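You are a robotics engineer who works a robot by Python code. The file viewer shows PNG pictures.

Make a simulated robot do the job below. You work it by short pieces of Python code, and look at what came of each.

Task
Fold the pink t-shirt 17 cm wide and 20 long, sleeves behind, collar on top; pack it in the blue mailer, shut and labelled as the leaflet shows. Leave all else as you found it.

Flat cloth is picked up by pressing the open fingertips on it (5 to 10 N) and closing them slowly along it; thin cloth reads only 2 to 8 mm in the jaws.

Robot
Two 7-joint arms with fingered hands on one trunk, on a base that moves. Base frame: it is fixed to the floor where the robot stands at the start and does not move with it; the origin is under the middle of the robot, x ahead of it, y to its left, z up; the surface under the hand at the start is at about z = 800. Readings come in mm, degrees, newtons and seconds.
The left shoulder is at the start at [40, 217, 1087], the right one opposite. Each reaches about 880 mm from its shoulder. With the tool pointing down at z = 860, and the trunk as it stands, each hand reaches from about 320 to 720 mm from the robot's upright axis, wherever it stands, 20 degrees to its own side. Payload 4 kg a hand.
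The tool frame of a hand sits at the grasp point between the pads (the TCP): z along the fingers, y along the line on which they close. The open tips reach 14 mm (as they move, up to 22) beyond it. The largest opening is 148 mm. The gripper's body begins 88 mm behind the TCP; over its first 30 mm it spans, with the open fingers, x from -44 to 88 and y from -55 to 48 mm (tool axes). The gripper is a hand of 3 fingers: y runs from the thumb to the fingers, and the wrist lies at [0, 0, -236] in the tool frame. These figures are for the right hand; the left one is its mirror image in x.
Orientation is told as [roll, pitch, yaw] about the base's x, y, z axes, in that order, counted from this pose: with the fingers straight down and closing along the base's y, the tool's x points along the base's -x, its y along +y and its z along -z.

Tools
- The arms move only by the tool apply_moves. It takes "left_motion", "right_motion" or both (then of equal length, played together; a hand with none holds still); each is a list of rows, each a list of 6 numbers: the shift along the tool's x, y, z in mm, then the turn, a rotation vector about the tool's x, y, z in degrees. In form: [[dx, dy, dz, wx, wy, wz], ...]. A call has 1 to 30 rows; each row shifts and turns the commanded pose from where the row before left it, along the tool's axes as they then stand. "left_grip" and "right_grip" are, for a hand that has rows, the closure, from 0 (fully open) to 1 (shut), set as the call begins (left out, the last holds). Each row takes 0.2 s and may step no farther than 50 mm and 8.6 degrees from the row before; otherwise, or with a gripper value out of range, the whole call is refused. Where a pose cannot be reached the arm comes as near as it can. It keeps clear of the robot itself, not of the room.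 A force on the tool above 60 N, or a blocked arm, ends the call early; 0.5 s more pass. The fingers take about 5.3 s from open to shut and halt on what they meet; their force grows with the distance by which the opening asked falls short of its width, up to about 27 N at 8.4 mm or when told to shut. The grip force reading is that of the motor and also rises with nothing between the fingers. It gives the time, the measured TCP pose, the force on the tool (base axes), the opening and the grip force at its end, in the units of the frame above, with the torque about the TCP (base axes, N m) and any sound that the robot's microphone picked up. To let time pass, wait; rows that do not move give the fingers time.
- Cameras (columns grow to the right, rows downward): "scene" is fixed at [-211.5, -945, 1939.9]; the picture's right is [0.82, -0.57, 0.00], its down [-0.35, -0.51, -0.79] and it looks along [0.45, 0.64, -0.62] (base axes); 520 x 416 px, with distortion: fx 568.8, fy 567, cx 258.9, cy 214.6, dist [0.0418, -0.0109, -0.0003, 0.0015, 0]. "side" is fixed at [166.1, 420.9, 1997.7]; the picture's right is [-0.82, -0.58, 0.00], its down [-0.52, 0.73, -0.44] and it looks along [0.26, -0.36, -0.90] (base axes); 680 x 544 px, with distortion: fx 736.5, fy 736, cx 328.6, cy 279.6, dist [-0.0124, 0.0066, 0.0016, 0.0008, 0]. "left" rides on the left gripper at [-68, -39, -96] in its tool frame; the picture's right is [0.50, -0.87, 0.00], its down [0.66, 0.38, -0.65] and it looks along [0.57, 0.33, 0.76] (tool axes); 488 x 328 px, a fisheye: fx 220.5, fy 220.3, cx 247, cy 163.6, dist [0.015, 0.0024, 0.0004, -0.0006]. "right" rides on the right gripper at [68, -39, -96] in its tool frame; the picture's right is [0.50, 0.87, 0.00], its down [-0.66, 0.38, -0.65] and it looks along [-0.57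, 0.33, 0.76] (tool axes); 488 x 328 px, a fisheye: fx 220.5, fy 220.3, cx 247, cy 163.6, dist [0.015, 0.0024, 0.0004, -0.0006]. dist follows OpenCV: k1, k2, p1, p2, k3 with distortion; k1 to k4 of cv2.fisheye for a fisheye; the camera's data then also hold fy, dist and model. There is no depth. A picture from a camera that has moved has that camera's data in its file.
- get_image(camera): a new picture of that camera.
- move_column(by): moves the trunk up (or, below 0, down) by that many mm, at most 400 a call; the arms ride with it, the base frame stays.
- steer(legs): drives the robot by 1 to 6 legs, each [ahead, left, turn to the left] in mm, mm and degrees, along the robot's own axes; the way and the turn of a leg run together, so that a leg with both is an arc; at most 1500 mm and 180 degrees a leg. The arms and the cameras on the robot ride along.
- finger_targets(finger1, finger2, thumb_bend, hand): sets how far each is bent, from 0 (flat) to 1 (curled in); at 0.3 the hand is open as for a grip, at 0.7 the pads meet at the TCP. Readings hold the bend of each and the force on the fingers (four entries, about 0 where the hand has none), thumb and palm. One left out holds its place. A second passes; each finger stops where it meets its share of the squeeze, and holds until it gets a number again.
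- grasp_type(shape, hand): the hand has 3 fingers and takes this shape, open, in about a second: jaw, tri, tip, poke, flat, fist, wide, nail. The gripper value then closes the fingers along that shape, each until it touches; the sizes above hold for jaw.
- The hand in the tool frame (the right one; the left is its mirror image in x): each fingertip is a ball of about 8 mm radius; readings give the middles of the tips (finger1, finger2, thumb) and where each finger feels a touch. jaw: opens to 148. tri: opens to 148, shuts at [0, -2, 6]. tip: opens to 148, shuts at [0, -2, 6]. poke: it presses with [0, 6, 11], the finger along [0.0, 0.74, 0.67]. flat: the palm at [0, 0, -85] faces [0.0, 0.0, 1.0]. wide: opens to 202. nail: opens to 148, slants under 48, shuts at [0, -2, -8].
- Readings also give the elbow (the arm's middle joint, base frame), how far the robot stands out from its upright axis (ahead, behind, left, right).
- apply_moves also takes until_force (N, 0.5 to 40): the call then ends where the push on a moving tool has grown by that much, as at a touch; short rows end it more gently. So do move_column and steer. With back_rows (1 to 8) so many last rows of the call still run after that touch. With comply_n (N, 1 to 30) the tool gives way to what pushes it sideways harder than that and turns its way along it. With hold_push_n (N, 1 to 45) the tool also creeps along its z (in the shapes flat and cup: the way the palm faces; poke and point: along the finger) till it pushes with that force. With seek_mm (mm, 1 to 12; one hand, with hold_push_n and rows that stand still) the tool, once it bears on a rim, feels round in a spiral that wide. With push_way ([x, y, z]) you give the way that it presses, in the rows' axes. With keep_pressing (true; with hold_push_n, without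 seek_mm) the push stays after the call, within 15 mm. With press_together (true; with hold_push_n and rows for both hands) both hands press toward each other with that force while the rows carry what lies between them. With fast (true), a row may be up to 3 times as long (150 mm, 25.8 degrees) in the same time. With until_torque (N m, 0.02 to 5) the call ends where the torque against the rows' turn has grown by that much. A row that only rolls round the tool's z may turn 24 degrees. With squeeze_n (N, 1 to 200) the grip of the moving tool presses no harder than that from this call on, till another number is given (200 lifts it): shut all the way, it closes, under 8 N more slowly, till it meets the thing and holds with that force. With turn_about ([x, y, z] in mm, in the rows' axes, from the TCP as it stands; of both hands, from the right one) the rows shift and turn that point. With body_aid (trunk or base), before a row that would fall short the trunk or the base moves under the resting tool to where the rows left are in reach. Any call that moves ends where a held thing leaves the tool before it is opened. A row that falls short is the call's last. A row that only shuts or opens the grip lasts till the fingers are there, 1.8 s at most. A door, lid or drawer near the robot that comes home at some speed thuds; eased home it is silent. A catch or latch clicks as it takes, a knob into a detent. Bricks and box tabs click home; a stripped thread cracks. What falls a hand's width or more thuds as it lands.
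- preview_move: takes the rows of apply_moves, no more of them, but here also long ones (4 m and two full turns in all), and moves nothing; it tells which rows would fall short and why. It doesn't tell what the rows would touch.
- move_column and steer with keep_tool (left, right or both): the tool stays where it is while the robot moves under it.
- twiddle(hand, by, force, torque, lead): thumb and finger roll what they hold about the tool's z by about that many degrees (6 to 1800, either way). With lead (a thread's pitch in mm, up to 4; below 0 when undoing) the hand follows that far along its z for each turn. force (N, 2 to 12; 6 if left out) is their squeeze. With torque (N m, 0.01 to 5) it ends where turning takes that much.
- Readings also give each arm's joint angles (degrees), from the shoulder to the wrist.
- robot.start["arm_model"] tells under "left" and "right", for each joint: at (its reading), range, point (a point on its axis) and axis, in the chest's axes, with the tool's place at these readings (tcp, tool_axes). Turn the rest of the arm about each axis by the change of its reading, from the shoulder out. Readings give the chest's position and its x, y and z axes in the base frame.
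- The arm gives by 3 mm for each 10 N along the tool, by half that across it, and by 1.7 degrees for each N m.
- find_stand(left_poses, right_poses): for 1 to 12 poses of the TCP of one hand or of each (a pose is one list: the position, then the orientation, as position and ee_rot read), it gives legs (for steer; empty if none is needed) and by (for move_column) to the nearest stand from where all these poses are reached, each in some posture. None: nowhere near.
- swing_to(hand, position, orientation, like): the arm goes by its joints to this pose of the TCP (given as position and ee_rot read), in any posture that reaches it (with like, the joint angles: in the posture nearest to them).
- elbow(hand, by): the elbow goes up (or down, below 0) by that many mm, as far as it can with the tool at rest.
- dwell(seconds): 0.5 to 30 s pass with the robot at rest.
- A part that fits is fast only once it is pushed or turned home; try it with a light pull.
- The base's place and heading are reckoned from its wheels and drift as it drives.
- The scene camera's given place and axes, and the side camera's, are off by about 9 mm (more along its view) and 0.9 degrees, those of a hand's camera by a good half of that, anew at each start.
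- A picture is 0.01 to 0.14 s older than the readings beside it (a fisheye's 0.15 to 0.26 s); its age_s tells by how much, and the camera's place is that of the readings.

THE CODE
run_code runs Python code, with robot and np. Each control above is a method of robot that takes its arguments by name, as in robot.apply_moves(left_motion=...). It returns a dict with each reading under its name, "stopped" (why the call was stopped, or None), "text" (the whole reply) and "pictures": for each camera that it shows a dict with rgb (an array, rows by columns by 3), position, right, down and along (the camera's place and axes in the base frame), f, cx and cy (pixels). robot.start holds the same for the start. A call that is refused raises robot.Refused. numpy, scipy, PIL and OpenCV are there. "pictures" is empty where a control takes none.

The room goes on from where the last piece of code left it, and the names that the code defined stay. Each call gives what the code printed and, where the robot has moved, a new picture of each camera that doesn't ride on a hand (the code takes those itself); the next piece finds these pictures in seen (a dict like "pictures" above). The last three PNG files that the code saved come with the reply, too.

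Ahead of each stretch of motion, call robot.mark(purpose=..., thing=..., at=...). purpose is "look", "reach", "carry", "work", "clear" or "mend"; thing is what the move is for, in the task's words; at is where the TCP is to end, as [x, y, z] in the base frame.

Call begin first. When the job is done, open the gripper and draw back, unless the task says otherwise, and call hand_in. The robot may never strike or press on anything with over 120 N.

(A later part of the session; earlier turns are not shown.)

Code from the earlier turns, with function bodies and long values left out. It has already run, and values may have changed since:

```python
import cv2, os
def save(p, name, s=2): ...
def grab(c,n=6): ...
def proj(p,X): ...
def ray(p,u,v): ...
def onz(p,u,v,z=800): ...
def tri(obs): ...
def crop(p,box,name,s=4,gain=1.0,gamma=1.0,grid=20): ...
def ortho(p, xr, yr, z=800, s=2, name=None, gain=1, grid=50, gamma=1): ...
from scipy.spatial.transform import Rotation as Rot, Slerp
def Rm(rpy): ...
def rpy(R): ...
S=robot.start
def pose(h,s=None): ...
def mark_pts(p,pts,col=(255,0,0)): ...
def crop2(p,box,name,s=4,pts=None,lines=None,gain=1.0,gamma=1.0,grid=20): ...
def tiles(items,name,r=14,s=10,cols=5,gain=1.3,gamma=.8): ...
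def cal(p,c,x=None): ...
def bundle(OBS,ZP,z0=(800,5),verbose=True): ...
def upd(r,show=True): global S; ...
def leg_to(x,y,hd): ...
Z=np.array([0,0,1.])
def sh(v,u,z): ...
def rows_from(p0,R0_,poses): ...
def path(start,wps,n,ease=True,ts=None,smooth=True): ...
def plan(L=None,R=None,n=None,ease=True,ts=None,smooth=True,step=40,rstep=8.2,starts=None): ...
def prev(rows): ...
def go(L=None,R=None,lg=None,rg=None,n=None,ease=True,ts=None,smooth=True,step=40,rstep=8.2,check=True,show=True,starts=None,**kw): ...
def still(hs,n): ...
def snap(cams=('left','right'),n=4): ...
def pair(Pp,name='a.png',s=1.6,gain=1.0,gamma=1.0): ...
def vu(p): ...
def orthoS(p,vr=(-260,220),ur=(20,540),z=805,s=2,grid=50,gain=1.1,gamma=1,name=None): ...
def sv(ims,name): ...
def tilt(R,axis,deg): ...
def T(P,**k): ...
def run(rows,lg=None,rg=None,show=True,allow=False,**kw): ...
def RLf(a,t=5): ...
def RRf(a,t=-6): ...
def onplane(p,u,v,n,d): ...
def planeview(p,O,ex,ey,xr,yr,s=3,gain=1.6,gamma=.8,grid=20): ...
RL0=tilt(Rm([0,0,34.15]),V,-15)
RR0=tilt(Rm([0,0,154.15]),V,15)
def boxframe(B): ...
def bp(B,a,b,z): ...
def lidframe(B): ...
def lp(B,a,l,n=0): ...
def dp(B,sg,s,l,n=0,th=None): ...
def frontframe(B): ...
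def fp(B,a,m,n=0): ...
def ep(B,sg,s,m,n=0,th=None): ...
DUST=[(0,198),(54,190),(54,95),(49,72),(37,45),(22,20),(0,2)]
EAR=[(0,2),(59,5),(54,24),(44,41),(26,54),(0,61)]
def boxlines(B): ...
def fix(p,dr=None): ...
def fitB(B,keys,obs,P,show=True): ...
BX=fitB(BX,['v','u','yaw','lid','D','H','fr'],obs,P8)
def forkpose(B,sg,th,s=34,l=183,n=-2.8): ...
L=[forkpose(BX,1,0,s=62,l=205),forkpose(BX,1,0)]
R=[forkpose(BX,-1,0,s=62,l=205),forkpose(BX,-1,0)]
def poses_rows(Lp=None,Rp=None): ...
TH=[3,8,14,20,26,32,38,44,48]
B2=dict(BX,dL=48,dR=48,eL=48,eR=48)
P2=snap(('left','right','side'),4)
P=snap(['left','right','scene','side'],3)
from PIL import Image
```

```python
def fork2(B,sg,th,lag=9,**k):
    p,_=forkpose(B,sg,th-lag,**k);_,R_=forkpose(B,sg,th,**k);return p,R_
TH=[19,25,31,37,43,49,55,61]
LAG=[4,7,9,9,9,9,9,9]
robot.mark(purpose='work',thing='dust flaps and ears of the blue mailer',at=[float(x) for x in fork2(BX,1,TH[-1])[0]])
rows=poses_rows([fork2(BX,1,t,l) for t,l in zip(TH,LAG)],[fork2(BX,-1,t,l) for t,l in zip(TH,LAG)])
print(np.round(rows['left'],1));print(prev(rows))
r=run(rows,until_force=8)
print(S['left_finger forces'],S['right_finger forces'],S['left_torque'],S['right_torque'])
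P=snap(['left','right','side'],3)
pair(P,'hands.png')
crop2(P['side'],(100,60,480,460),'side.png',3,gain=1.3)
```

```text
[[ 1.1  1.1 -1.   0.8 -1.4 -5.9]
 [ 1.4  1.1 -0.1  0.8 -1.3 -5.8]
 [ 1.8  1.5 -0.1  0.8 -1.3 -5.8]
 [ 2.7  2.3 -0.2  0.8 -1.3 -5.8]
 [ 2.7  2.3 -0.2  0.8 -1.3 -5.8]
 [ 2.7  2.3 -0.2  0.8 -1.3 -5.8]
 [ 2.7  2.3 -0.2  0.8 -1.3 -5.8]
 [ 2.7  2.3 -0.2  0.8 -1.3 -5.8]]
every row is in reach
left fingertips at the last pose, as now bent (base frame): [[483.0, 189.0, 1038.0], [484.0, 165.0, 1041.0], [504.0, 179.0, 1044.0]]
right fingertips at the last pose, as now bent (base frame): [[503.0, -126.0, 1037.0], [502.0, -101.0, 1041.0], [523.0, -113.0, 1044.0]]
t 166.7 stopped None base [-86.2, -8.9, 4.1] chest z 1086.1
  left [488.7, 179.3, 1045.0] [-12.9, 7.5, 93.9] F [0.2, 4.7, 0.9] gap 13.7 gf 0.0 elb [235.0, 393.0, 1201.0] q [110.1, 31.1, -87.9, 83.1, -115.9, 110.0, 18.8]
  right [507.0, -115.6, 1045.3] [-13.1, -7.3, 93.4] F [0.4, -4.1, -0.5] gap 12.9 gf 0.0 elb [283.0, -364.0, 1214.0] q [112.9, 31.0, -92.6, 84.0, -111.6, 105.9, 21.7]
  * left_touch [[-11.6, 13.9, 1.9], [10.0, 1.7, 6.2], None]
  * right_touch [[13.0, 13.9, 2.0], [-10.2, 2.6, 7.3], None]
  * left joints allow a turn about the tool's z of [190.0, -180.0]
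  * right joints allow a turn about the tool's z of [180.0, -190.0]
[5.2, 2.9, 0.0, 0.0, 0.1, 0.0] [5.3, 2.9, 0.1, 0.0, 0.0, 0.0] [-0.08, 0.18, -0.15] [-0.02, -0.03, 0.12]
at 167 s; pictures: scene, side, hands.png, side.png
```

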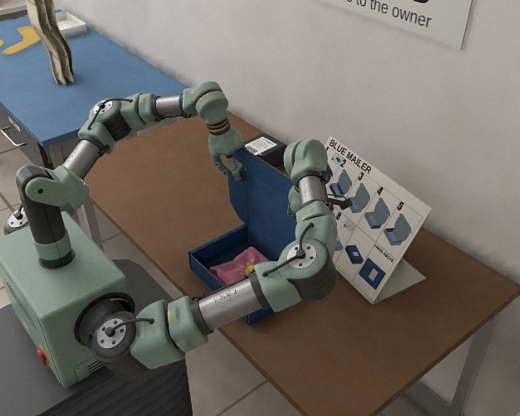

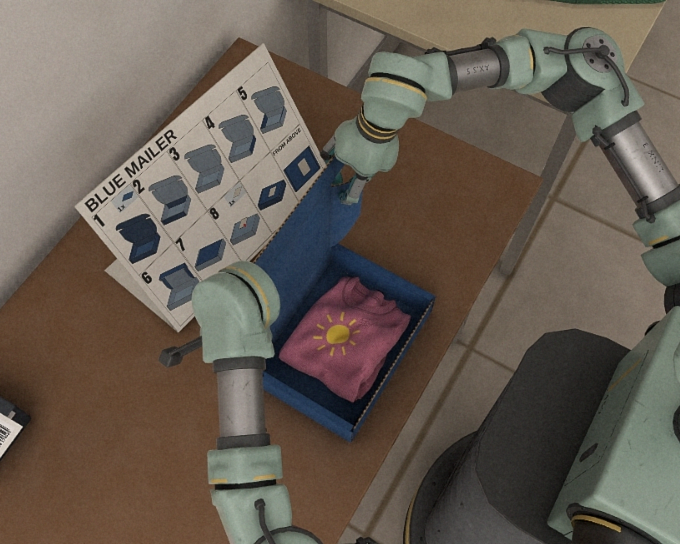

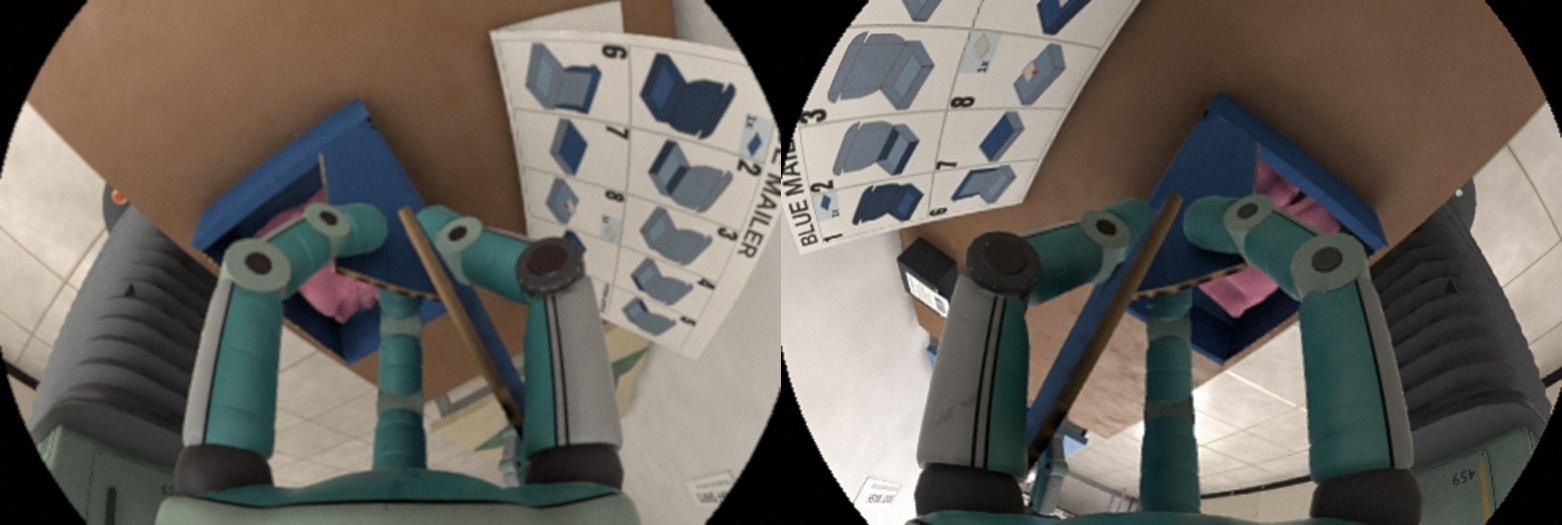

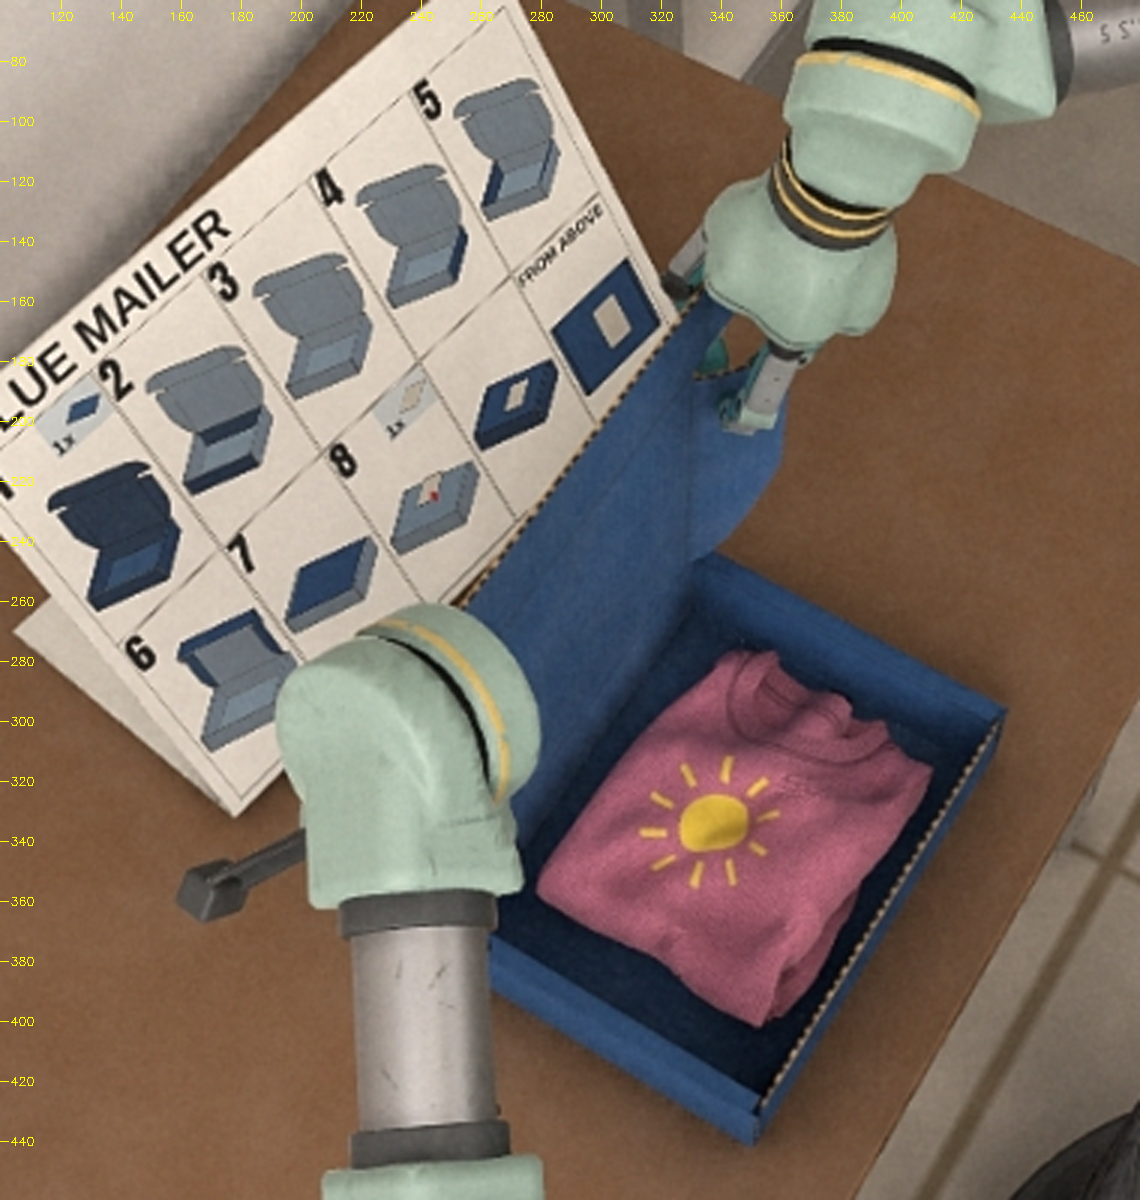

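```python
print(DUST,EAR)
B=dict(BX,dL=45,dR=45)
crop2(P['left'],(100,30,380,300),'l.png',4,lines=boxlines(B),gain=1.5,gamma=.8)
crop2(P['right'],(110,30,390,300),'r.png',4,lines=boxlines(B),gain=1.5,gamma=.8)
print(S['left_fingertips'],S['right_fingertips'])
```

```text
[(0, 197.5), (52.5, 189.5), (52.5, 95), (48, 72), (36, 45), (21, 20), (0, 2)] [(0, 2), (56.5, 4.5), (52, 23), (42, 40), (25, 53), (0, 60)]
[[-12.6, 6.6, 5.7], [13.8, 7.8, 6.6], [0.3, -14.1, 6.3]] [[13.2, 6.8, 6.2], [-14.6, 7.1, 5.6], [-0.6, -14.2, 6.7]]
at 167 s; pictures: l.png, r.png
```

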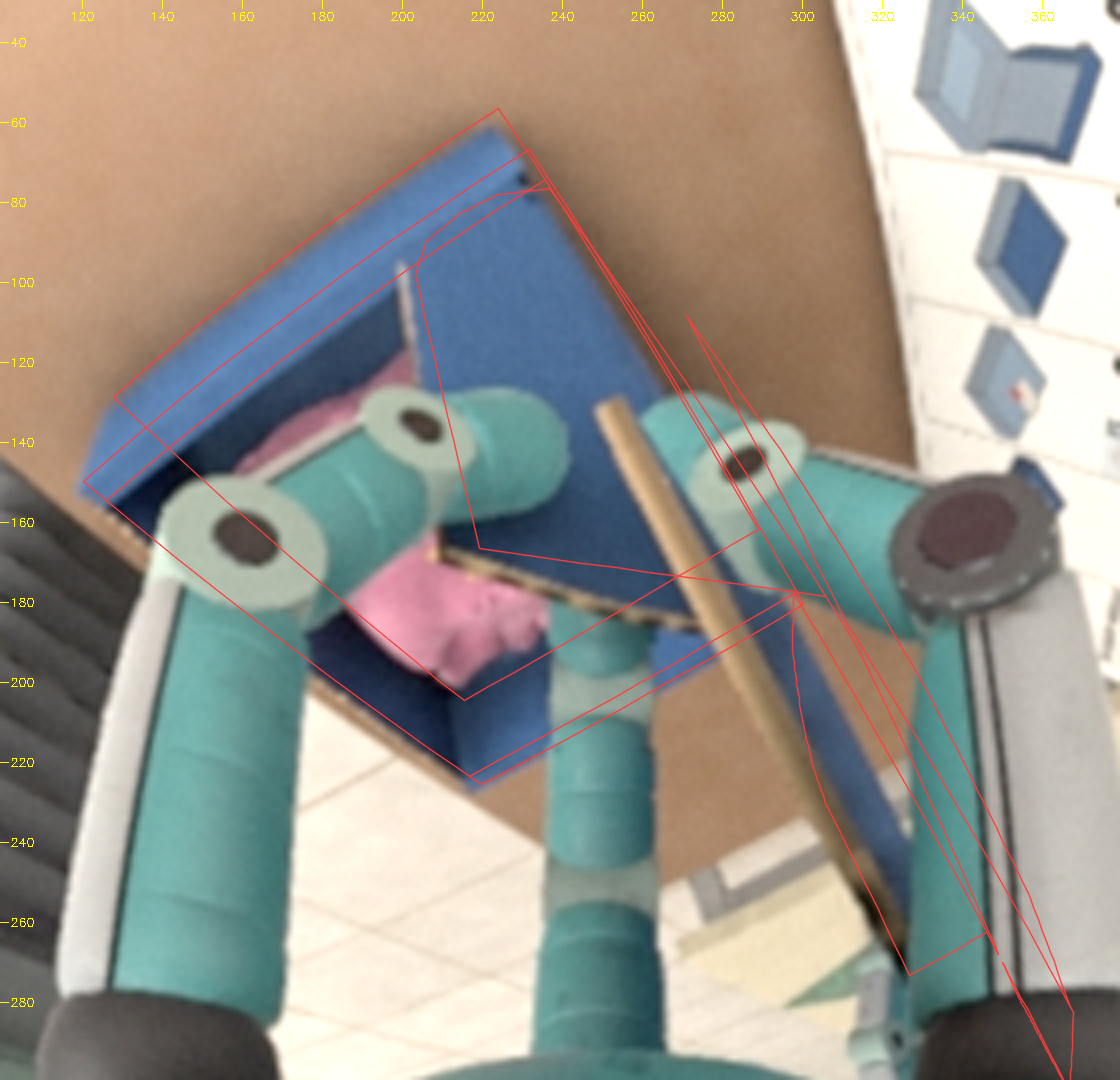

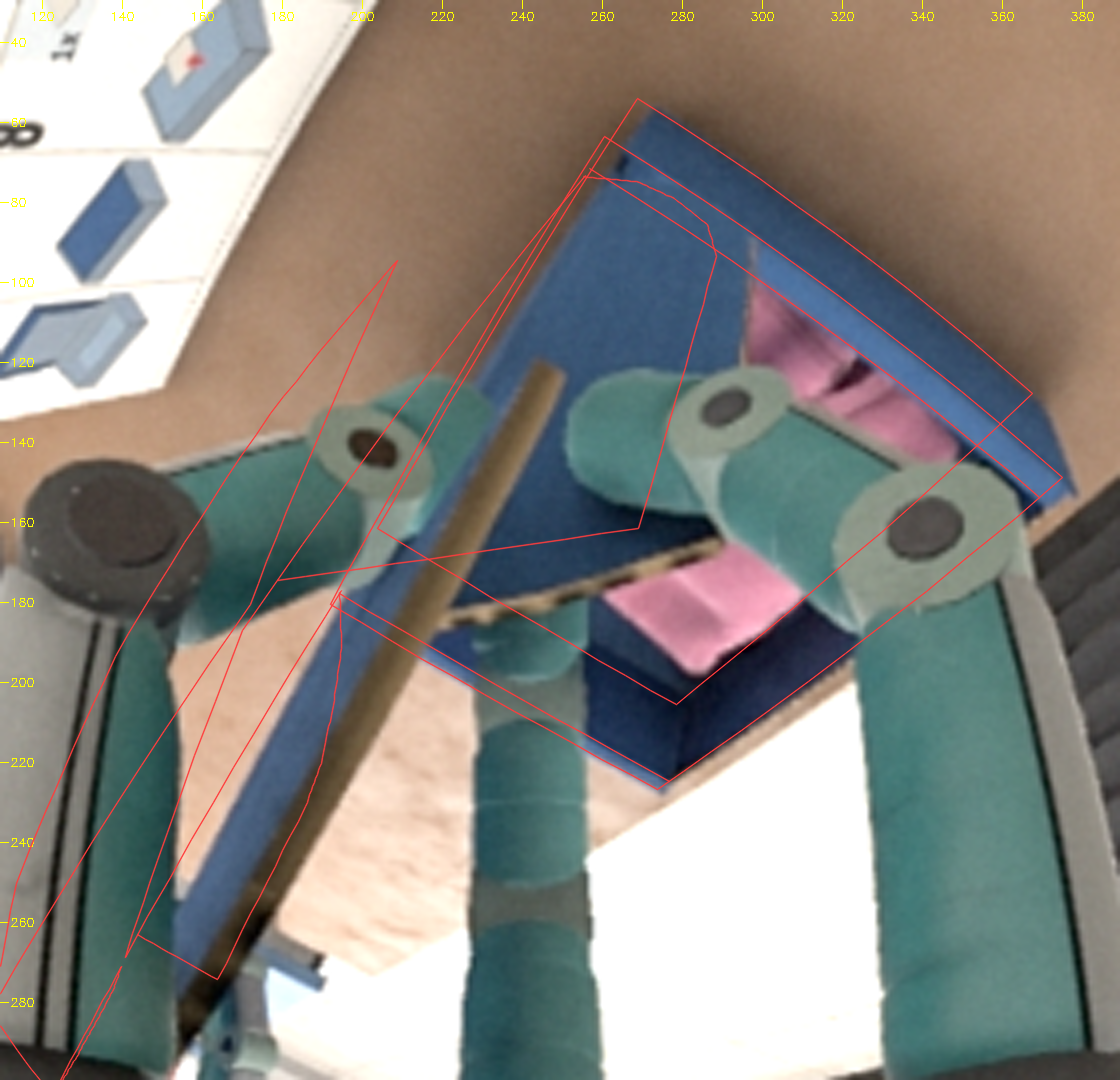

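```python
obs=[('left',lambda b:dp(b,1,52.5,189.5),(208,168)),('left',lambda b:dp(b,1,52.5,95),(200,95.5)),('left',lambda b:ep(b,1,56.5,4.5),(252,130)),
('left',lambda b:bp(b,138,-1.5,0),(223,61.5)),('left',lambda b:bp(b,138,b['D'],b['H']),(119,153)),
('right',lambda b:dp(b,-1,52.5,95),(297.5,89)),('right',lambda b:ep(b,-1,56.5,4.5),(246,120.5)),('right',lambda b:bp(b,-138,-1.5,0),(272,56)),('right',lambda b:bp(b,-138,b['D'],b['H']),(378.5,153))]
B=fitB(dict(BX,dL=45,dR=45),['v','u','yaw','lid','dL','dR'],obs,P)
crop2(P['left'],(100,30,380,300),'l.png',4,lines=boxlines(B),gain=1.5,gamma=.8)
crop2(P['right'],(110,30,390,300),'r.png',4,lines=boxlines(B),gain=1.5,gamma=.8)
for h,sg in(('left',1),('right',-1)):
    p,R_=pose(h)
    for t in S[h+'_fingertips']:
        X=p+R_@np.array(t)
        O=dp(B,sg,0,0);es=dp(B,sg,1,0)-O;el=dp(B,sg,0,1)-O;nn=dp(B,sg,0,0,1)-O
        print(h,np.round([(X-O)@es,(X-O)@el,(X-O)@nn],1))
```

```text
{'v': np.float64(4.6), 'u': np.float64(-301.3), 'yaw': np.float64(-1.2), 'lid': np.float64(88.6), 'dL': np.float64(38.3), 'dR': np.float64(34.1)} res [[0.1, -1.1], [-0.9, 1.3], [-3.1, -4.5], [-0.8, -2.5], [-0.9, -2.0], [-0.6, 0.2], [3.1, -5.3], [2.0, 0.3], [-0.5, -0.6]]
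left [ 42.  174.2  -7.1]
left [ 21.6 176.5   9.6]
left [ 19.8 179.3 -16. ]
right [ 39.1 173.8  -6.1]
right [ 16.6 177.8   9.8]
right [ 16.5 179.3 -15.6]
at 167 s; pictures: l.png, r.png
```

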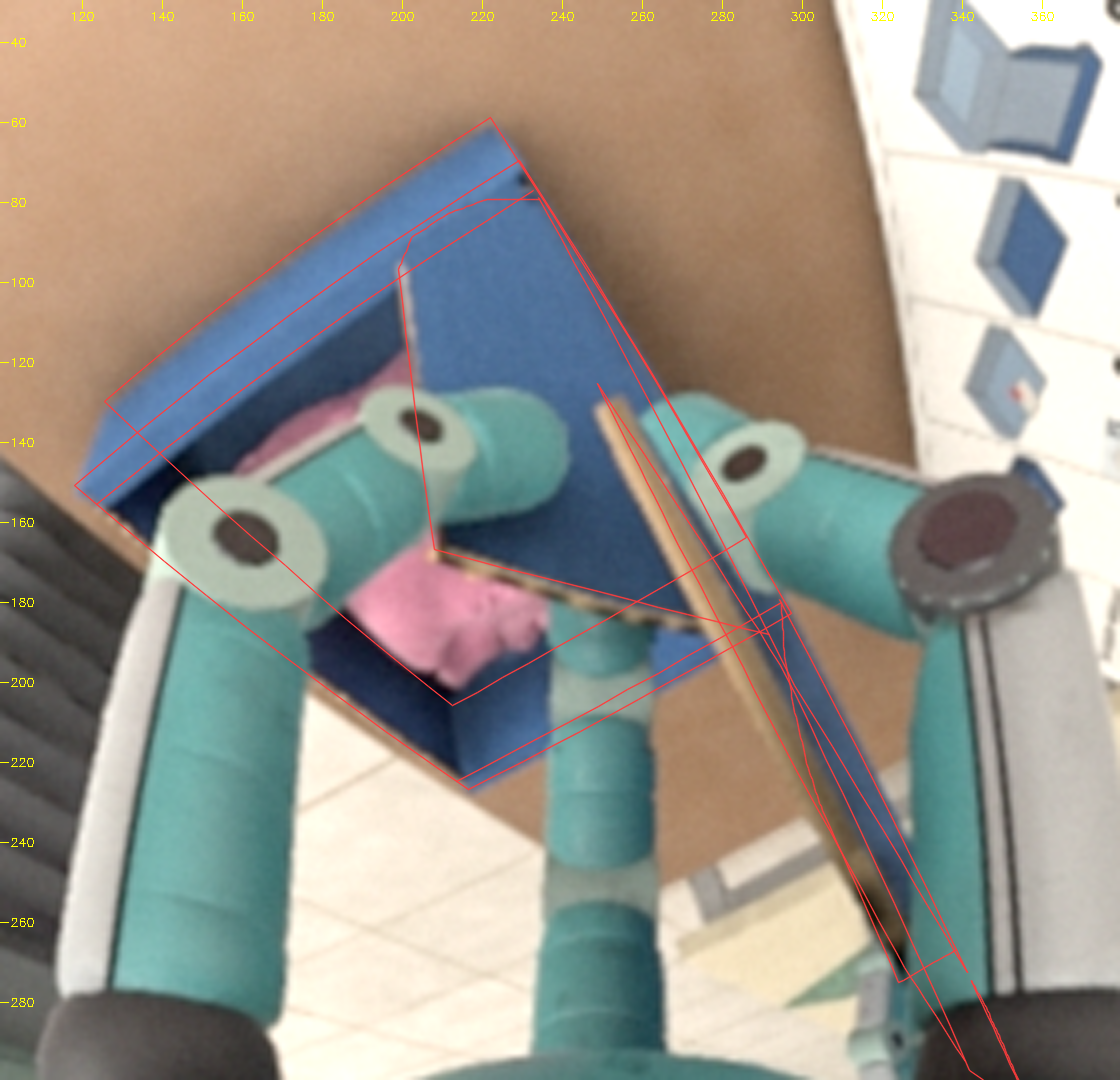

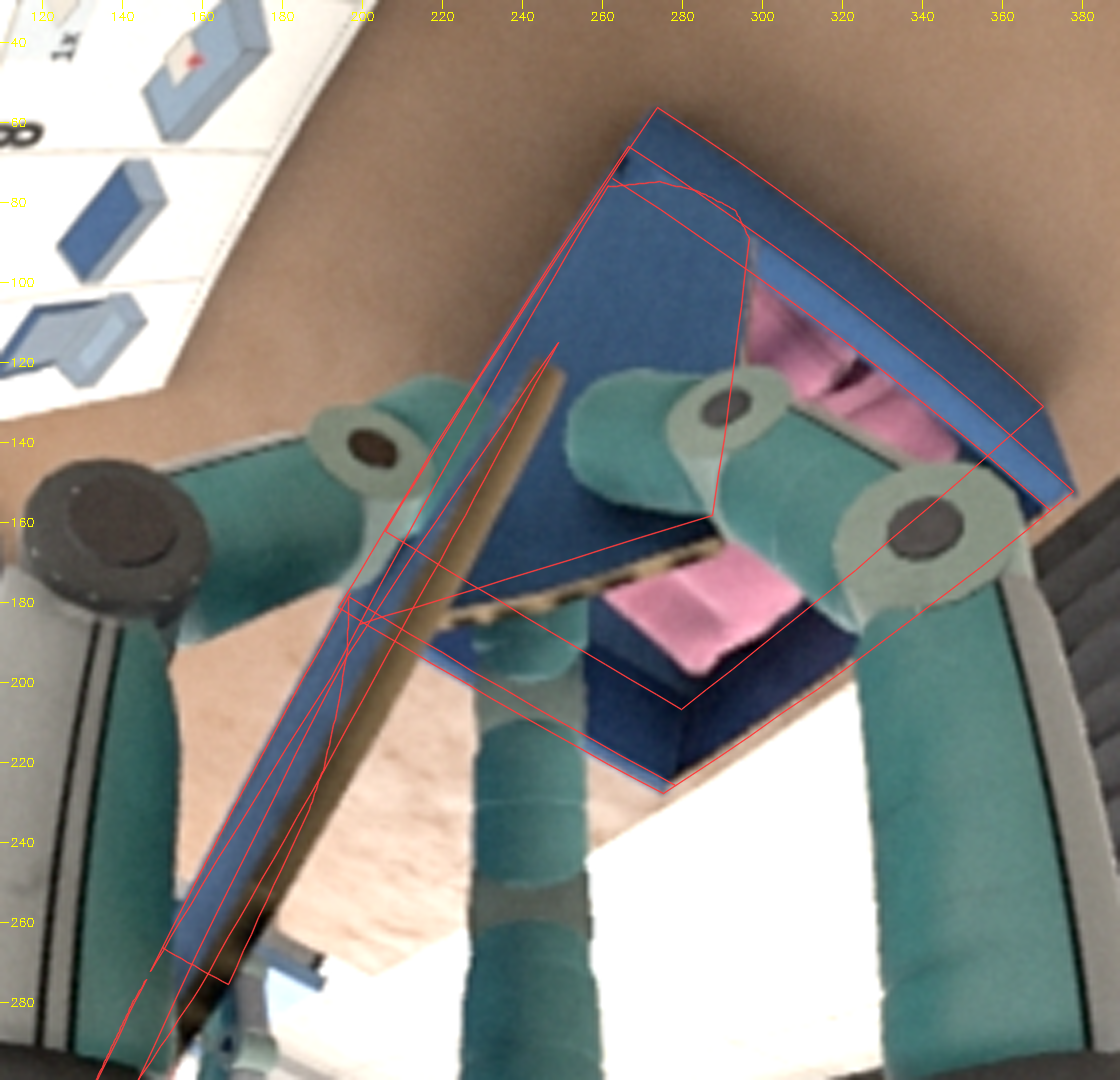

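```python
B1=dict(B)
def chain(h,r,k):
    # k: 0 finger1, 1 finger2, 2 thumb ; returns polyline in the tool frame
    m=-1 if h=='left' else 1
    d=np.array([[m*.866,.5,0],[-m*.866,.5,0],[0,-1,0]][k])
    rd=np.interp(r,[8,37,82],[20,44,76]);zd=np.interp(r,[8,37,82],[-17,-19,-20])
    rp=np.interp(r,[8,37,82],[41,60,64]);zp=np.interp(r,[8,37,82],[-42,-47,-51])
    return np.array([d*r+[0,0,6],d*rd+[0,0,zd],d*rp+[0,0,zp],d*36+[0,0,-95]])
def fpts(h,p,R_,r,k,n=8):
    C=chain(h,r,k);pts=np.vstack([np.linspace(C[i],C[i+1],n,endpoint=False) for i in range(3)]+[C[-1:]])
    rad=np.concatenate([np.linspace(7.5,8.5,n),np.linspace(8.5,10,n),np.linspace(10,10,n),[10]])
    return p+pts@R_.T,rad
from matplotlib.path import Path as MP
def platepts(poly,d=2):
    poly=np.array(poly,float);g=np.mgrid[0:poly[:,0].max()+1:d,0:poly[:,1].max()+1:d].reshape(2,-1).T
    e=np.vstack([np.linspace(poly[i],poly[(i+1)%len(poly)],20) for i in range(len(poly))])
    return np.vstack([g[MP(poly).contains_points(g)],e])
EP=platepts(EAR);DP=platepts(DUST,4)
def earpts(B,sg,th):
    O=ep(B,sg,0,0,0,th);return O+np.outer(EP[:,0],ep(B,sg,1,0,0,th)-O)+np.outer(EP[:,1],ep(B,sg,0,1,0,th)-O)
def dustpts(B,sg,th):
    O=dp(B,sg,0,0,0,th);return O+np.outer(DP[:,0],dp(B,sg,1,0,0,th)-O)+np.outer(DP[:,1],dp(B,sg,0,1,0,th)-O)
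def clear(A,pts,rad): return (np.linalg.norm(A[:,None]-pts[None],axis=2)-rad).min()-1.3
def twist(h,sg,d,B,p0=None):
    p,R_=p0 or pose(h);O=dp(B,sg,0,0);ax=(dp(B,sg,0,1)-O)*sg
    Q=Rot.from_rotvec(ax*d,degrees=True).as_matrix();return O+Q@(p-O),Q@R_
for h,sg,d0 in(('left',1,B1['dL']),('right',-1,B1['dR'])):
    e=0
    for d in range(0,90,10):
        p,R_=twist(h,sg,d,B1);pts,rad=fpts(h,p,R_,14.2,2)
        while clear(earpts(B1,sg,e),pts,rad)<0 and e<170: e+=1
        FF=np.array([fp(B1,sg*a,m) for a in(132.5,125,115,100) for m in range(0,61,4)])
        print(h,'flap',round(d0+d),'ear',e,'clear to front flap',round(clear(FF,pts,rad),1),'f1',round(clear(earpts(B1,sg,e),*fpts(h,p,R_,14.2,0)),1),'f2',round(clear(earpts(B1,sg,e),*fpts(h,p,R_,14.2,1)),1),np.round(vu(p),0),np.round(vu(p-236*R_[:,2]),0))
N=12
rows=poses_rows([twist('left',1,72*i/N,B1) for i in range(1,N+1)],[twist('right',-1,76*i/N,B1) for i in range(1,N+1)])
print(prev(rows))
```

```text
Traceback (most recent call last):
  File "code68", line 13, in <module>
    from matplotlib.path import Path as MP
ModuleNotFoundError: No module named 'matplotlib'
at 167 s; pictures: none, as the robot has not moved
```

```python
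def platepts(poly,d=2):
    poly=np.array(poly,float);g=np.mgrid[0:poly[:,0].max()+1:d,0:poly[:,1].max()+1:d].reshape(2,-1).T
    e=np.vstack([np.linspace(poly[i],poly[(i+1)%len(poly)],20) for i in range(len(poly))])
    k=[cv2.pointPolygonTest(poly.astype(np.float32),(float(a),float(b)),False)>0 for a,b in g]
    return np.vstack([g[k],e])
EP=platepts(EAR);DP=platepts(DUST,4)
def earpts(B,sg,th):
    O=ep(B,sg,0,0,0,th);return O+np.outer(EP[:,0],ep(B,sg,1,0,0,th)-O)+np.outer(EP[:,1],ep(B,sg,0,1,0,th)-O)
def dustpts(B,sg,th):
    O=dp(B,sg,0,0,0,th);return O+np.outer(DP[:,0],dp(B,sg,1,0,0,th)-O)+np.outer(DP[:,1],dp(B,sg,0,1,0,th)-O)
def clear(A,pts,rad): return (np.linalg.norm(A[:,None]-pts[None],axis=2)-rad).min()-1.3
def twist(h,sg,d,B,p0=None):
    p,R_=p0 or pose(h);O=dp(B,sg,0,0);ax=(dp(B,sg,0,1)-O)*sg
    Q=Rot.from_rotvec(ax*d,degrees=True).as_matrix();return O+Q@(p-O),Q@R_
for h,sg,d0 in(('left',1,B1['dL']),('right',-1,B1['dR'])):
    e=0
    for d in range(0,90,10):
        p,R_=twist(h,sg,d,B1);pts,rad=fpts(h,p,R_,14.2,2)
        while clear(earpts(B1,sg,e),pts,rad)<0 and e<170: e+=1
        FF=np.array([fp(B1,sg*a,m) for a in(132.5,125,115,100) for m in range(0,61,4)])
        print(h,'flap',round(d0+d),'ear',e,'clear to front flap',round(clear(FF,pts,rad),1),'f1',round(clear(earpts(B1,sg,e),*fpts(h,p,R_,14.2,0)),1),'f2',round(clear(earpts(B1,sg,e),*fpts(h,p,R_,14.2,1)),1),np.round(vu(p),0),np.round(vu(p-236*R_[:,2]),0))
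N=12
rows=poses_rows([twist('left',1,72*i/N,B1) for i in range(1,N+1)],[twist('right',-1,76*i/N,B1) for i in range(1,N+1)])
print(prev(rows))
```

```text
left flap 38 ear 5 clear to front flap 11.1 f1 22.9 f2 22.1 [ -12. -152. 1045.] [ -64. -122. 1273.]
left flap 48 ear 20 clear to front flap 10.8 f1 20.8 f2 23.5 [ -16. -155. 1045.] [ -73. -133. 1273.]
left flap 58 ear 34 clear to front flap 10.9 f1 18.9 f2 24.6 [ -20. -158. 1045.] [ -80. -146. 1273.]
left flap 68 ear 48 clear to front flap 11.5 f1 16.4 f2 25.4 [ -23. -163. 1045.] [ -84. -160. 1273.]
left flap 78 ear 61 clear to front flap 12.4 f1 14.8 f2 25.8 [ -25. -167. 1045.] [ -86. -174. 1273.]
left flap 88 ear 73 clear to front flap 13.5 f1 14.0 f2 26.0 [ -27. -172. 1045.] [ -86. -189. 1273.]
left flap 98 ear 83 clear to front flap 14.9 f1 14.7 f2 26.4 [ -27. -178. 1045.] [ -82. -203. 1273.]
left flap 108 ear 94 clear to front flap 16.4 f1 14.4 f2 26.2 [ -27. -183. 1045.] [ -77. -216. 1273.]
left flap 118 ear 103 clear to front flap 18.0 f1 15.5 f2 26.3 [ -26. -188. 1045.] [ -69. -228. 1273.]
right flap 34 ear 0 clear to front flap 9.8 f1 22.4 f2 19.8 [ -15. -448. 1045.] [ -69. -476. 1273.]
right flap 44 ear 12 clear to front flap 9.2 f1 22.7 f2 21.2 [ -19. -445. 1045.] [ -77. -465. 1273.]
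right flap 54 ear 26 clear to front flap 9.0 f1 21.6 f2 22.6 [ -22. -442. 1045.] [ -83. -452. 1273.]
right flap 64 ear 40 clear to front flap 9.2 f1 20.1 f2 23.9 [ -25. -438. 1045.] [ -86. -439. 1273.]
right flap 74 ear 54 clear to front flap 9.8 f1 17.8 f2 24.8 [ -27. -434. 1045.] [ -88. -425. 1273.]
right flap 84 ear 67 clear to front flap 10.8 f1 15.8 f2 25.2 [ -28. -430. 1045.] [ -87. -411. 1273.]
right flap 94 ear 78 clear to front flap 12.0 f1 15.6 f2 25.6 [ -29. -425. 1045.] [ -84. -398. 1273.]
right flap 104 ear 89 clear to front flap 13.5 f1 15.1 f2 25.6 [ -29. -421. 1045.] [ -78. -385. 1273.]
right flap 114 ear 98 clear to front flap 15.1 f1 16.2 f2 25.7 [ -28. -416. 1045.] [ -70. -374. 1273.]
every row is in reach
left fingertips at the last pose, as now bent (base frame): [[465.0, 143.0, 1037.0], [489.0, 137.0, 1041.0], [480.0, 160.0, 1043.0]]
right fingertips at the last pose, as now bent (base frame): [[480.0, -84.0, 1037.0], [505.0, -76.0, 1041.0], [497.0, -100.0, 1043.0]]
at 167 s; pictures: scene, side
```

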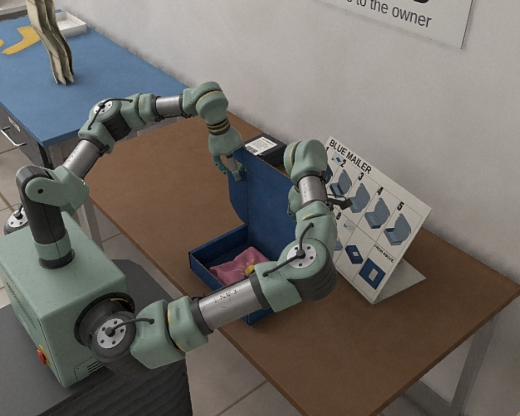

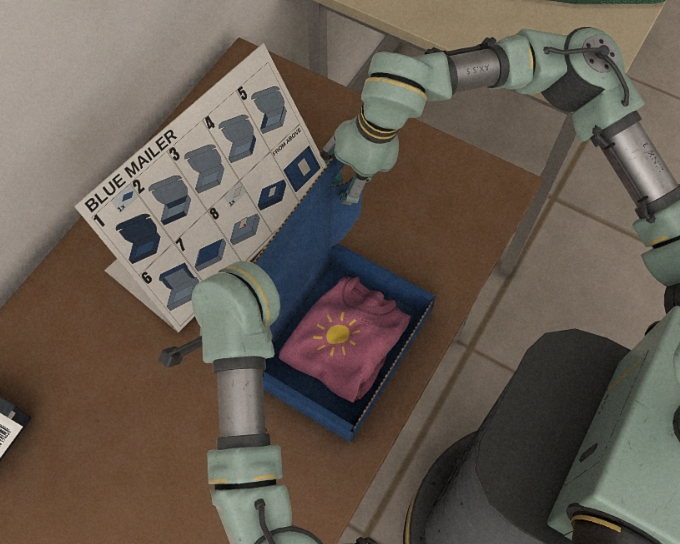

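```python
def fork3(B,sg,ph,lag,s,l=182.5):
    nT=-7.3-14.2*np.sin(np.radians(lag-30))+1.5*np.sin(np.radians(lag))
    p=dp(B,sg,s,l,nT,ph);_,R_=forkpose(dict(B,lid=90),sg,ph+lag);return p,R_
def fpath(h,sg,B,end,N):
    d0=B['dL' if sg>0 else 'dR'];p,R_=pose(h)
    O=dp(B,sg,0,0);s0=(p-O)@(dp(B,sg,1,0)-O)
    out=[]
    for i in range(N+1):
        ph=d0+(end-d0)*i/N
        lag=np.interp(ph,[d0,60,80,95,110],[61-d0,22,14,7,0]);s=np.interp(ph,[d0,60,80],[s0,31,34])
        out.append((ph,lag,fork3(B,sg,ph,lag,s)))
    return out
for h,sg in(('left',1),('right',-1)):
    e=0;print('now',np.round(vu(pose(h)[0]),1))
    for ph,lag,(p,R_) in fpath(h,sg,B1,110,10):
        pts,rad=fpts(h,p,R_,14.2,2)
        while clear(earpts(B1,sg,e),pts,rad)<0 and e<170: e+=1
        FF=np.array([fp(B1,sg*a,m) for a in np.arange(132.5,40,-5) for m in range(-40,61,4)])
        print(h,'flap',round(ph),'lag',round(lag),'ear',e,'FF',[round(clear(FF,*fpts(h,p,R_,14.2,k)),1) for k in range(3)],'ear f1,f2',[round(clear(earpts(B1,sg,e),*fpts(h,p,R_,14.2,k)),1) for k in range(2)],'dust',[round(clear(dustpts(B1,sg,ph),*fpts(h,p,R_,14.2,k)),1) for k in range(3)],np.round(vu(p),1))
```

```text
now [ -11.6 -152.1 1045. ]
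left flap 38 lag 23 ear 5 FF [np.float64(25.7), np.float64(11.6), np.float64(7.6)] ear f1,f2 [np.float64(22.3), np.float64(22.0)] dust [np.float64(-2.5), np.float64(-0.9), np.float64(7.8)] [ -11.2 -151.7 1044.9]
left flap 45 lag 22 ear 15 FF [np.float64(27.0), np.float64(13.3), np.float64(8.0)] ear f1,f2 [np.float64(21.5), np.float64(23.4)] dust [np.float64(-2.4), np.float64(-1.0), np.float64(7.7)] [ -14.8 -153.3 1044.8]
left flap 53 lag 22 ear 27 FF [np.float64(28.4), np.float64(14.9), np.float64(8.7)] ear f1,f2 [np.float64(18.7), np.float64(24.5)] dust [np.float64(-2.3), np.float64(-0.9), np.float64(7.7)] [ -18.2 -155.4 1044.7]
left flap 60 lag 22 ear 38 FF [np.float64(29.9), np.float64(16.2), np.float64(9.6)] ear f1,f2 [np.float64(16.3), np.float64(25.4)] dust [np.float64(-2.2), np.float64(-0.9), np.float64(7.6)] [ -21.3 -158.  1044.6]
left flap 67 lag 19 ear 51 FF [np.float64(31.9), np.float64(18.7), np.float64(10.4)] ear f1,f2 [np.float64(11.6), np.float64(26.6)] dust [np.float64(-1.8), np.float64(0.2), np.float64(6.6)] [ -24.9 -161.3 1044.5]
left flap 74 lag 16 ear 64 FF [np.float64(33.9), np.float64(20.6), np.float64(11.0)] ear f1,f2 [np.float64(7.9), np.float64(26.8)] dust [np.float64(-1.4), np.float64(0.9), np.float64(5.4)] [ -28.  -165.1 1044.5]
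left flap 81 lag 13 ear 77 FF [np.float64(35.8), np.float64(21.8), np.float64(10.8)] ear f1,f2 [np.float64(6.3), np.float64(26.0)] dust [np.float64(-1.3), np.float64(1.9), np.float64(4.2)] [ -30.3 -169.5 1044.4]
left flap 88 lag 10 ear 90 FF [np.float64(36.7), np.float64(21.6), np.float64(9.5)] ear f1,f2 [np.float64(6.7), np.float64(24.2)] dust [np.float64(-1.2), np.float64(2.9), np.float64(2.9)] [ -31.2 -174.4 1044.4]
left flap 96 lag 7 ear 102 FF [np.float64(37.1), np.float64(20.8), np.float64(8.1)] ear f1,f2 [np.float64(9.4), np.float64(22.0)] dust [np.float64(-1.1), np.float64(3.7), np.float64(1.5)] [ -31.4 -179.3 1044.4]
left flap 103 lag 3 ear 114 FF [np.float64(36.7), np.float64(19.1), np.float64(6.6)] ear f1,f2 [np.float64(13.3), np.float64(18.9)] dust [np.float64(-1.1), np.float64(4.4), np.float64(0.0)] [ -30.8 -184.2 1044.4]
left flap 110 lag 0 ear 126 FF [np.float64(35.7), np.float64(14.8), np.float64(5.1)] ear f1,f2 [np.float64(17.9), np.float64(15.1)] dust [np.float64(-1.2), np.float64(5.2), np.float64(-1.4)] [ -29.6 -189.  1044.4]
now [ -14.7 -447.5 1045.3]
right flap 34 lag 27 ear 0 FF [np.float64(22.0), np.float64(6.8), np.float64(7.2)] ear f1,f2 [np.float64(21.3), np.float64(18.0)] dust [np.float64(-3.5), np.float64(-2.3), np.float64(9.5)] [ -12.9 -448.8 1045. ]
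right flap 42 lag 25 ear 7 FF [np.float64(24.2), np.float64(9.6), np.float64(7.3)] ear f1,f2 [np.float64(23.1), np.float64(20.3)] dust [np.float64(-3.2), np.float64(-2.0), np.float64(8.9)] [ -17.3 -448.1 1044.9]
right flap 49 lag 24 ear 19 FF [np.float64(26.5), np.float64(12.5), np.float64(7.9)] ear f1,f2 [np.float64(21.8), np.float64(22.8)] dust [np.float64(-2.9), np.float64(-1.3), np.float64(8.3)] [ -21.7 -446.6 1044.8]
right flap 57 lag 23 ear 32 FF [np.float64(28.9), np.float64(15.3), np.float64(9.0)] ear f1,f2 [np.float64(18.7), np.float64(24.9)] dust [np.float64(-2.4), np.float64(-1.1), np.float64(7.8)] [ -25.9 -444.4 1044.7]
right flap 64 lag 20 ear 46 FF [np.float64(31.2), np.float64(17.8), np.float64(10.1)] ear f1,f2 [np.float64(13.6), np.float64(26.3)] dust [np.float64(-2.0), np.float64(-0.2), np.float64(6.9)] [ -29.7 -441.2 1044.6]
right flap 72 lag 17 ear 61 FF [np.float64(33.3), np.float64(20.1), np.float64(10.8)] ear f1,f2 [np.float64(8.3), np.float64(26.6)] dust [np.float64(-1.5), np.float64(0.7), np.float64(5.8)] [ -33.  -437.2 1044.5]
right flap 80 lag 14 ear 74 FF [np.float64(35.5), np.float64(21.7), np.float64(11.0)] ear f1,f2 [np.float64(6.5), np.float64(26.3)] dust [np.float64(-1.3), np.float64(1.6), np.float64(4.5)] [ -35.7 -432.6 1044.4]
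right flap 87 lag 11 ear 88 FF [np.float64(36.5), np.float64(21.7), np.float64(9.7)] ear f1,f2 [np.float64(6.4), np.float64(24.4)] dust [np.float64(-1.2), np.float64(2.8), np.float64(3.1)] [ -36.6 -427.4 1044.4]
right flap 95 lag 7 ear 101 FF [np.float64(37.0), np.float64(20.9), np.float64(8.2)] ear f1,f2 [np.float64(9.2), np.float64(22.1)] dust [np.float64(-1.1), np.float64(3.6), np.float64(1.6)] [ -36.6 -422.2 1044.4]
right flap 102 lag 4 ear 114 FF [np.float64(36.8), np.float64(19.4), np.float64(6.7)] ear f1,f2 [np.float64(13.5), np.float64(18.6)] dust [np.float64(-1.1), np.float64(4.4), np.float64(0.1)] [ -35.9 -417.  1044.4]
right flap 110 lag 0 ear 126 FF [np.float64(35.7), np.float64(14.8), np.float64(5.1)] ear f1,f2 [np.float64(17.9), np.float64(15.1)] dust [np.float64(-1.2), np.float64(5.2), np.float64(-1.4)] [ -34.4 -412.  1044.4]
at 167 s; pictures: none, as the robot has not moved
```

```python
def fpath(h,sg,B,end,N):
    d0=B['dL' if sg>0 else 'dR'];p,R_=pose(h)
    O=dp(B,sg,0,0);s0=(p-O)@(dp(B,sg,1,0)-O)
    out=[]
    for i in range(1,N+1):
        ph=d0+(end-d0)*i/N
        lag=np.interp(ph,[d0,60,80,102],[61-d0,22,18,12]);s=np.interp(ph,[d0,60,80],[s0,31,33])
        out.append(fork3(B,sg,ph,lag,s))
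    return out
Lp=fpath('left',1,B1,102,11);Rp=fpath('right',-1,B1,102,11)
rows=poses_rows(Lp,Rp);print(prev(rows))
robot.mark(purpose='work',thing='dust flaps and ears of the blue mailer',at=[float(x) for x in Lp[-1][0]])
r=run(rows,until_force=9)
print(S['left_finger forces'],S['right_finger forces'],S['left_torque'],S['right_torque'])
P=snap(['left','right','side'],3)
B=dict(B1,dL=102,dR=102,eL=100,eR=100)
crop2(P['left'],(100,10,400,320),'l.png',3.5,lines=boxlines(B),gain=1.5,gamma=.8)
crop2(P['right'],(90,10,390,320),'r.png',3.5,lines=boxlines(B),gain=1.5,gamma=.8)
pair(P,'hands.png',gain=1.3)
```

```text
every row is in reach
left fingertips at the last pose, as now bent (base frame): [[460.0, 149.0, 1037.0], [481.0, 134.0, 1041.0], [481.0, 159.0, 1043.0]]
right fingertips at the last pose, as now bent (base frame): [[473.0, -90.0, 1037.0], [493.0, -73.0, 1040.0], [495.0, -98.0, 1043.0]]
t 169.9 stopped None base [-86.2, -8.9, 4.1] chest z 1086.1
  left [471.4, 148.5, 1044.5] [-12.7, 7.7, 146.5] F [-0.6, 4.6, 0.5] gap 12.9 gf 0.1 elb [253.0, 345.0, 1217.0] q [111.8, 22.9, -89.5, 85.8, -128.0, 122.5, 73.2]
  right [484.5, -88.8, 1044.9] [-12.6, -7.6, 39.6] F [0.2, -5.4, 0.3] gap 11.1 gf 0.0 elb [294.0, -313.0, 1231.0] q [114.8, 22.5, -94.2, 86.1, -122.4, 118.3, 77.7]
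  * left_touch [[-6.3, 11.2, 5.1], [6.3, 0.9, 5.7], [6.0, -34.2, -76.8]]
  * right_touch [[7.4, 12.5, 5.4], [-7.4, 1.0, 6.1], [-4.4, -33.3, -75.9]]
  * left joints allow a turn about the tool's z of [250.0, -120.0]
  * right joints allow a turn about the tool's z of [120.0, -250.0]
[4.0, 1.3, 0.0, 0.0, 2.6, 0.0] [3.9, 1.7, 0.0, 0.1, 2.9, 0.0] [-0.08, 0.04, 0.0] [0.21, 0.03, 0.06]
at 170 s; pictures: scene, side, l.png, r.png, hands.png
```

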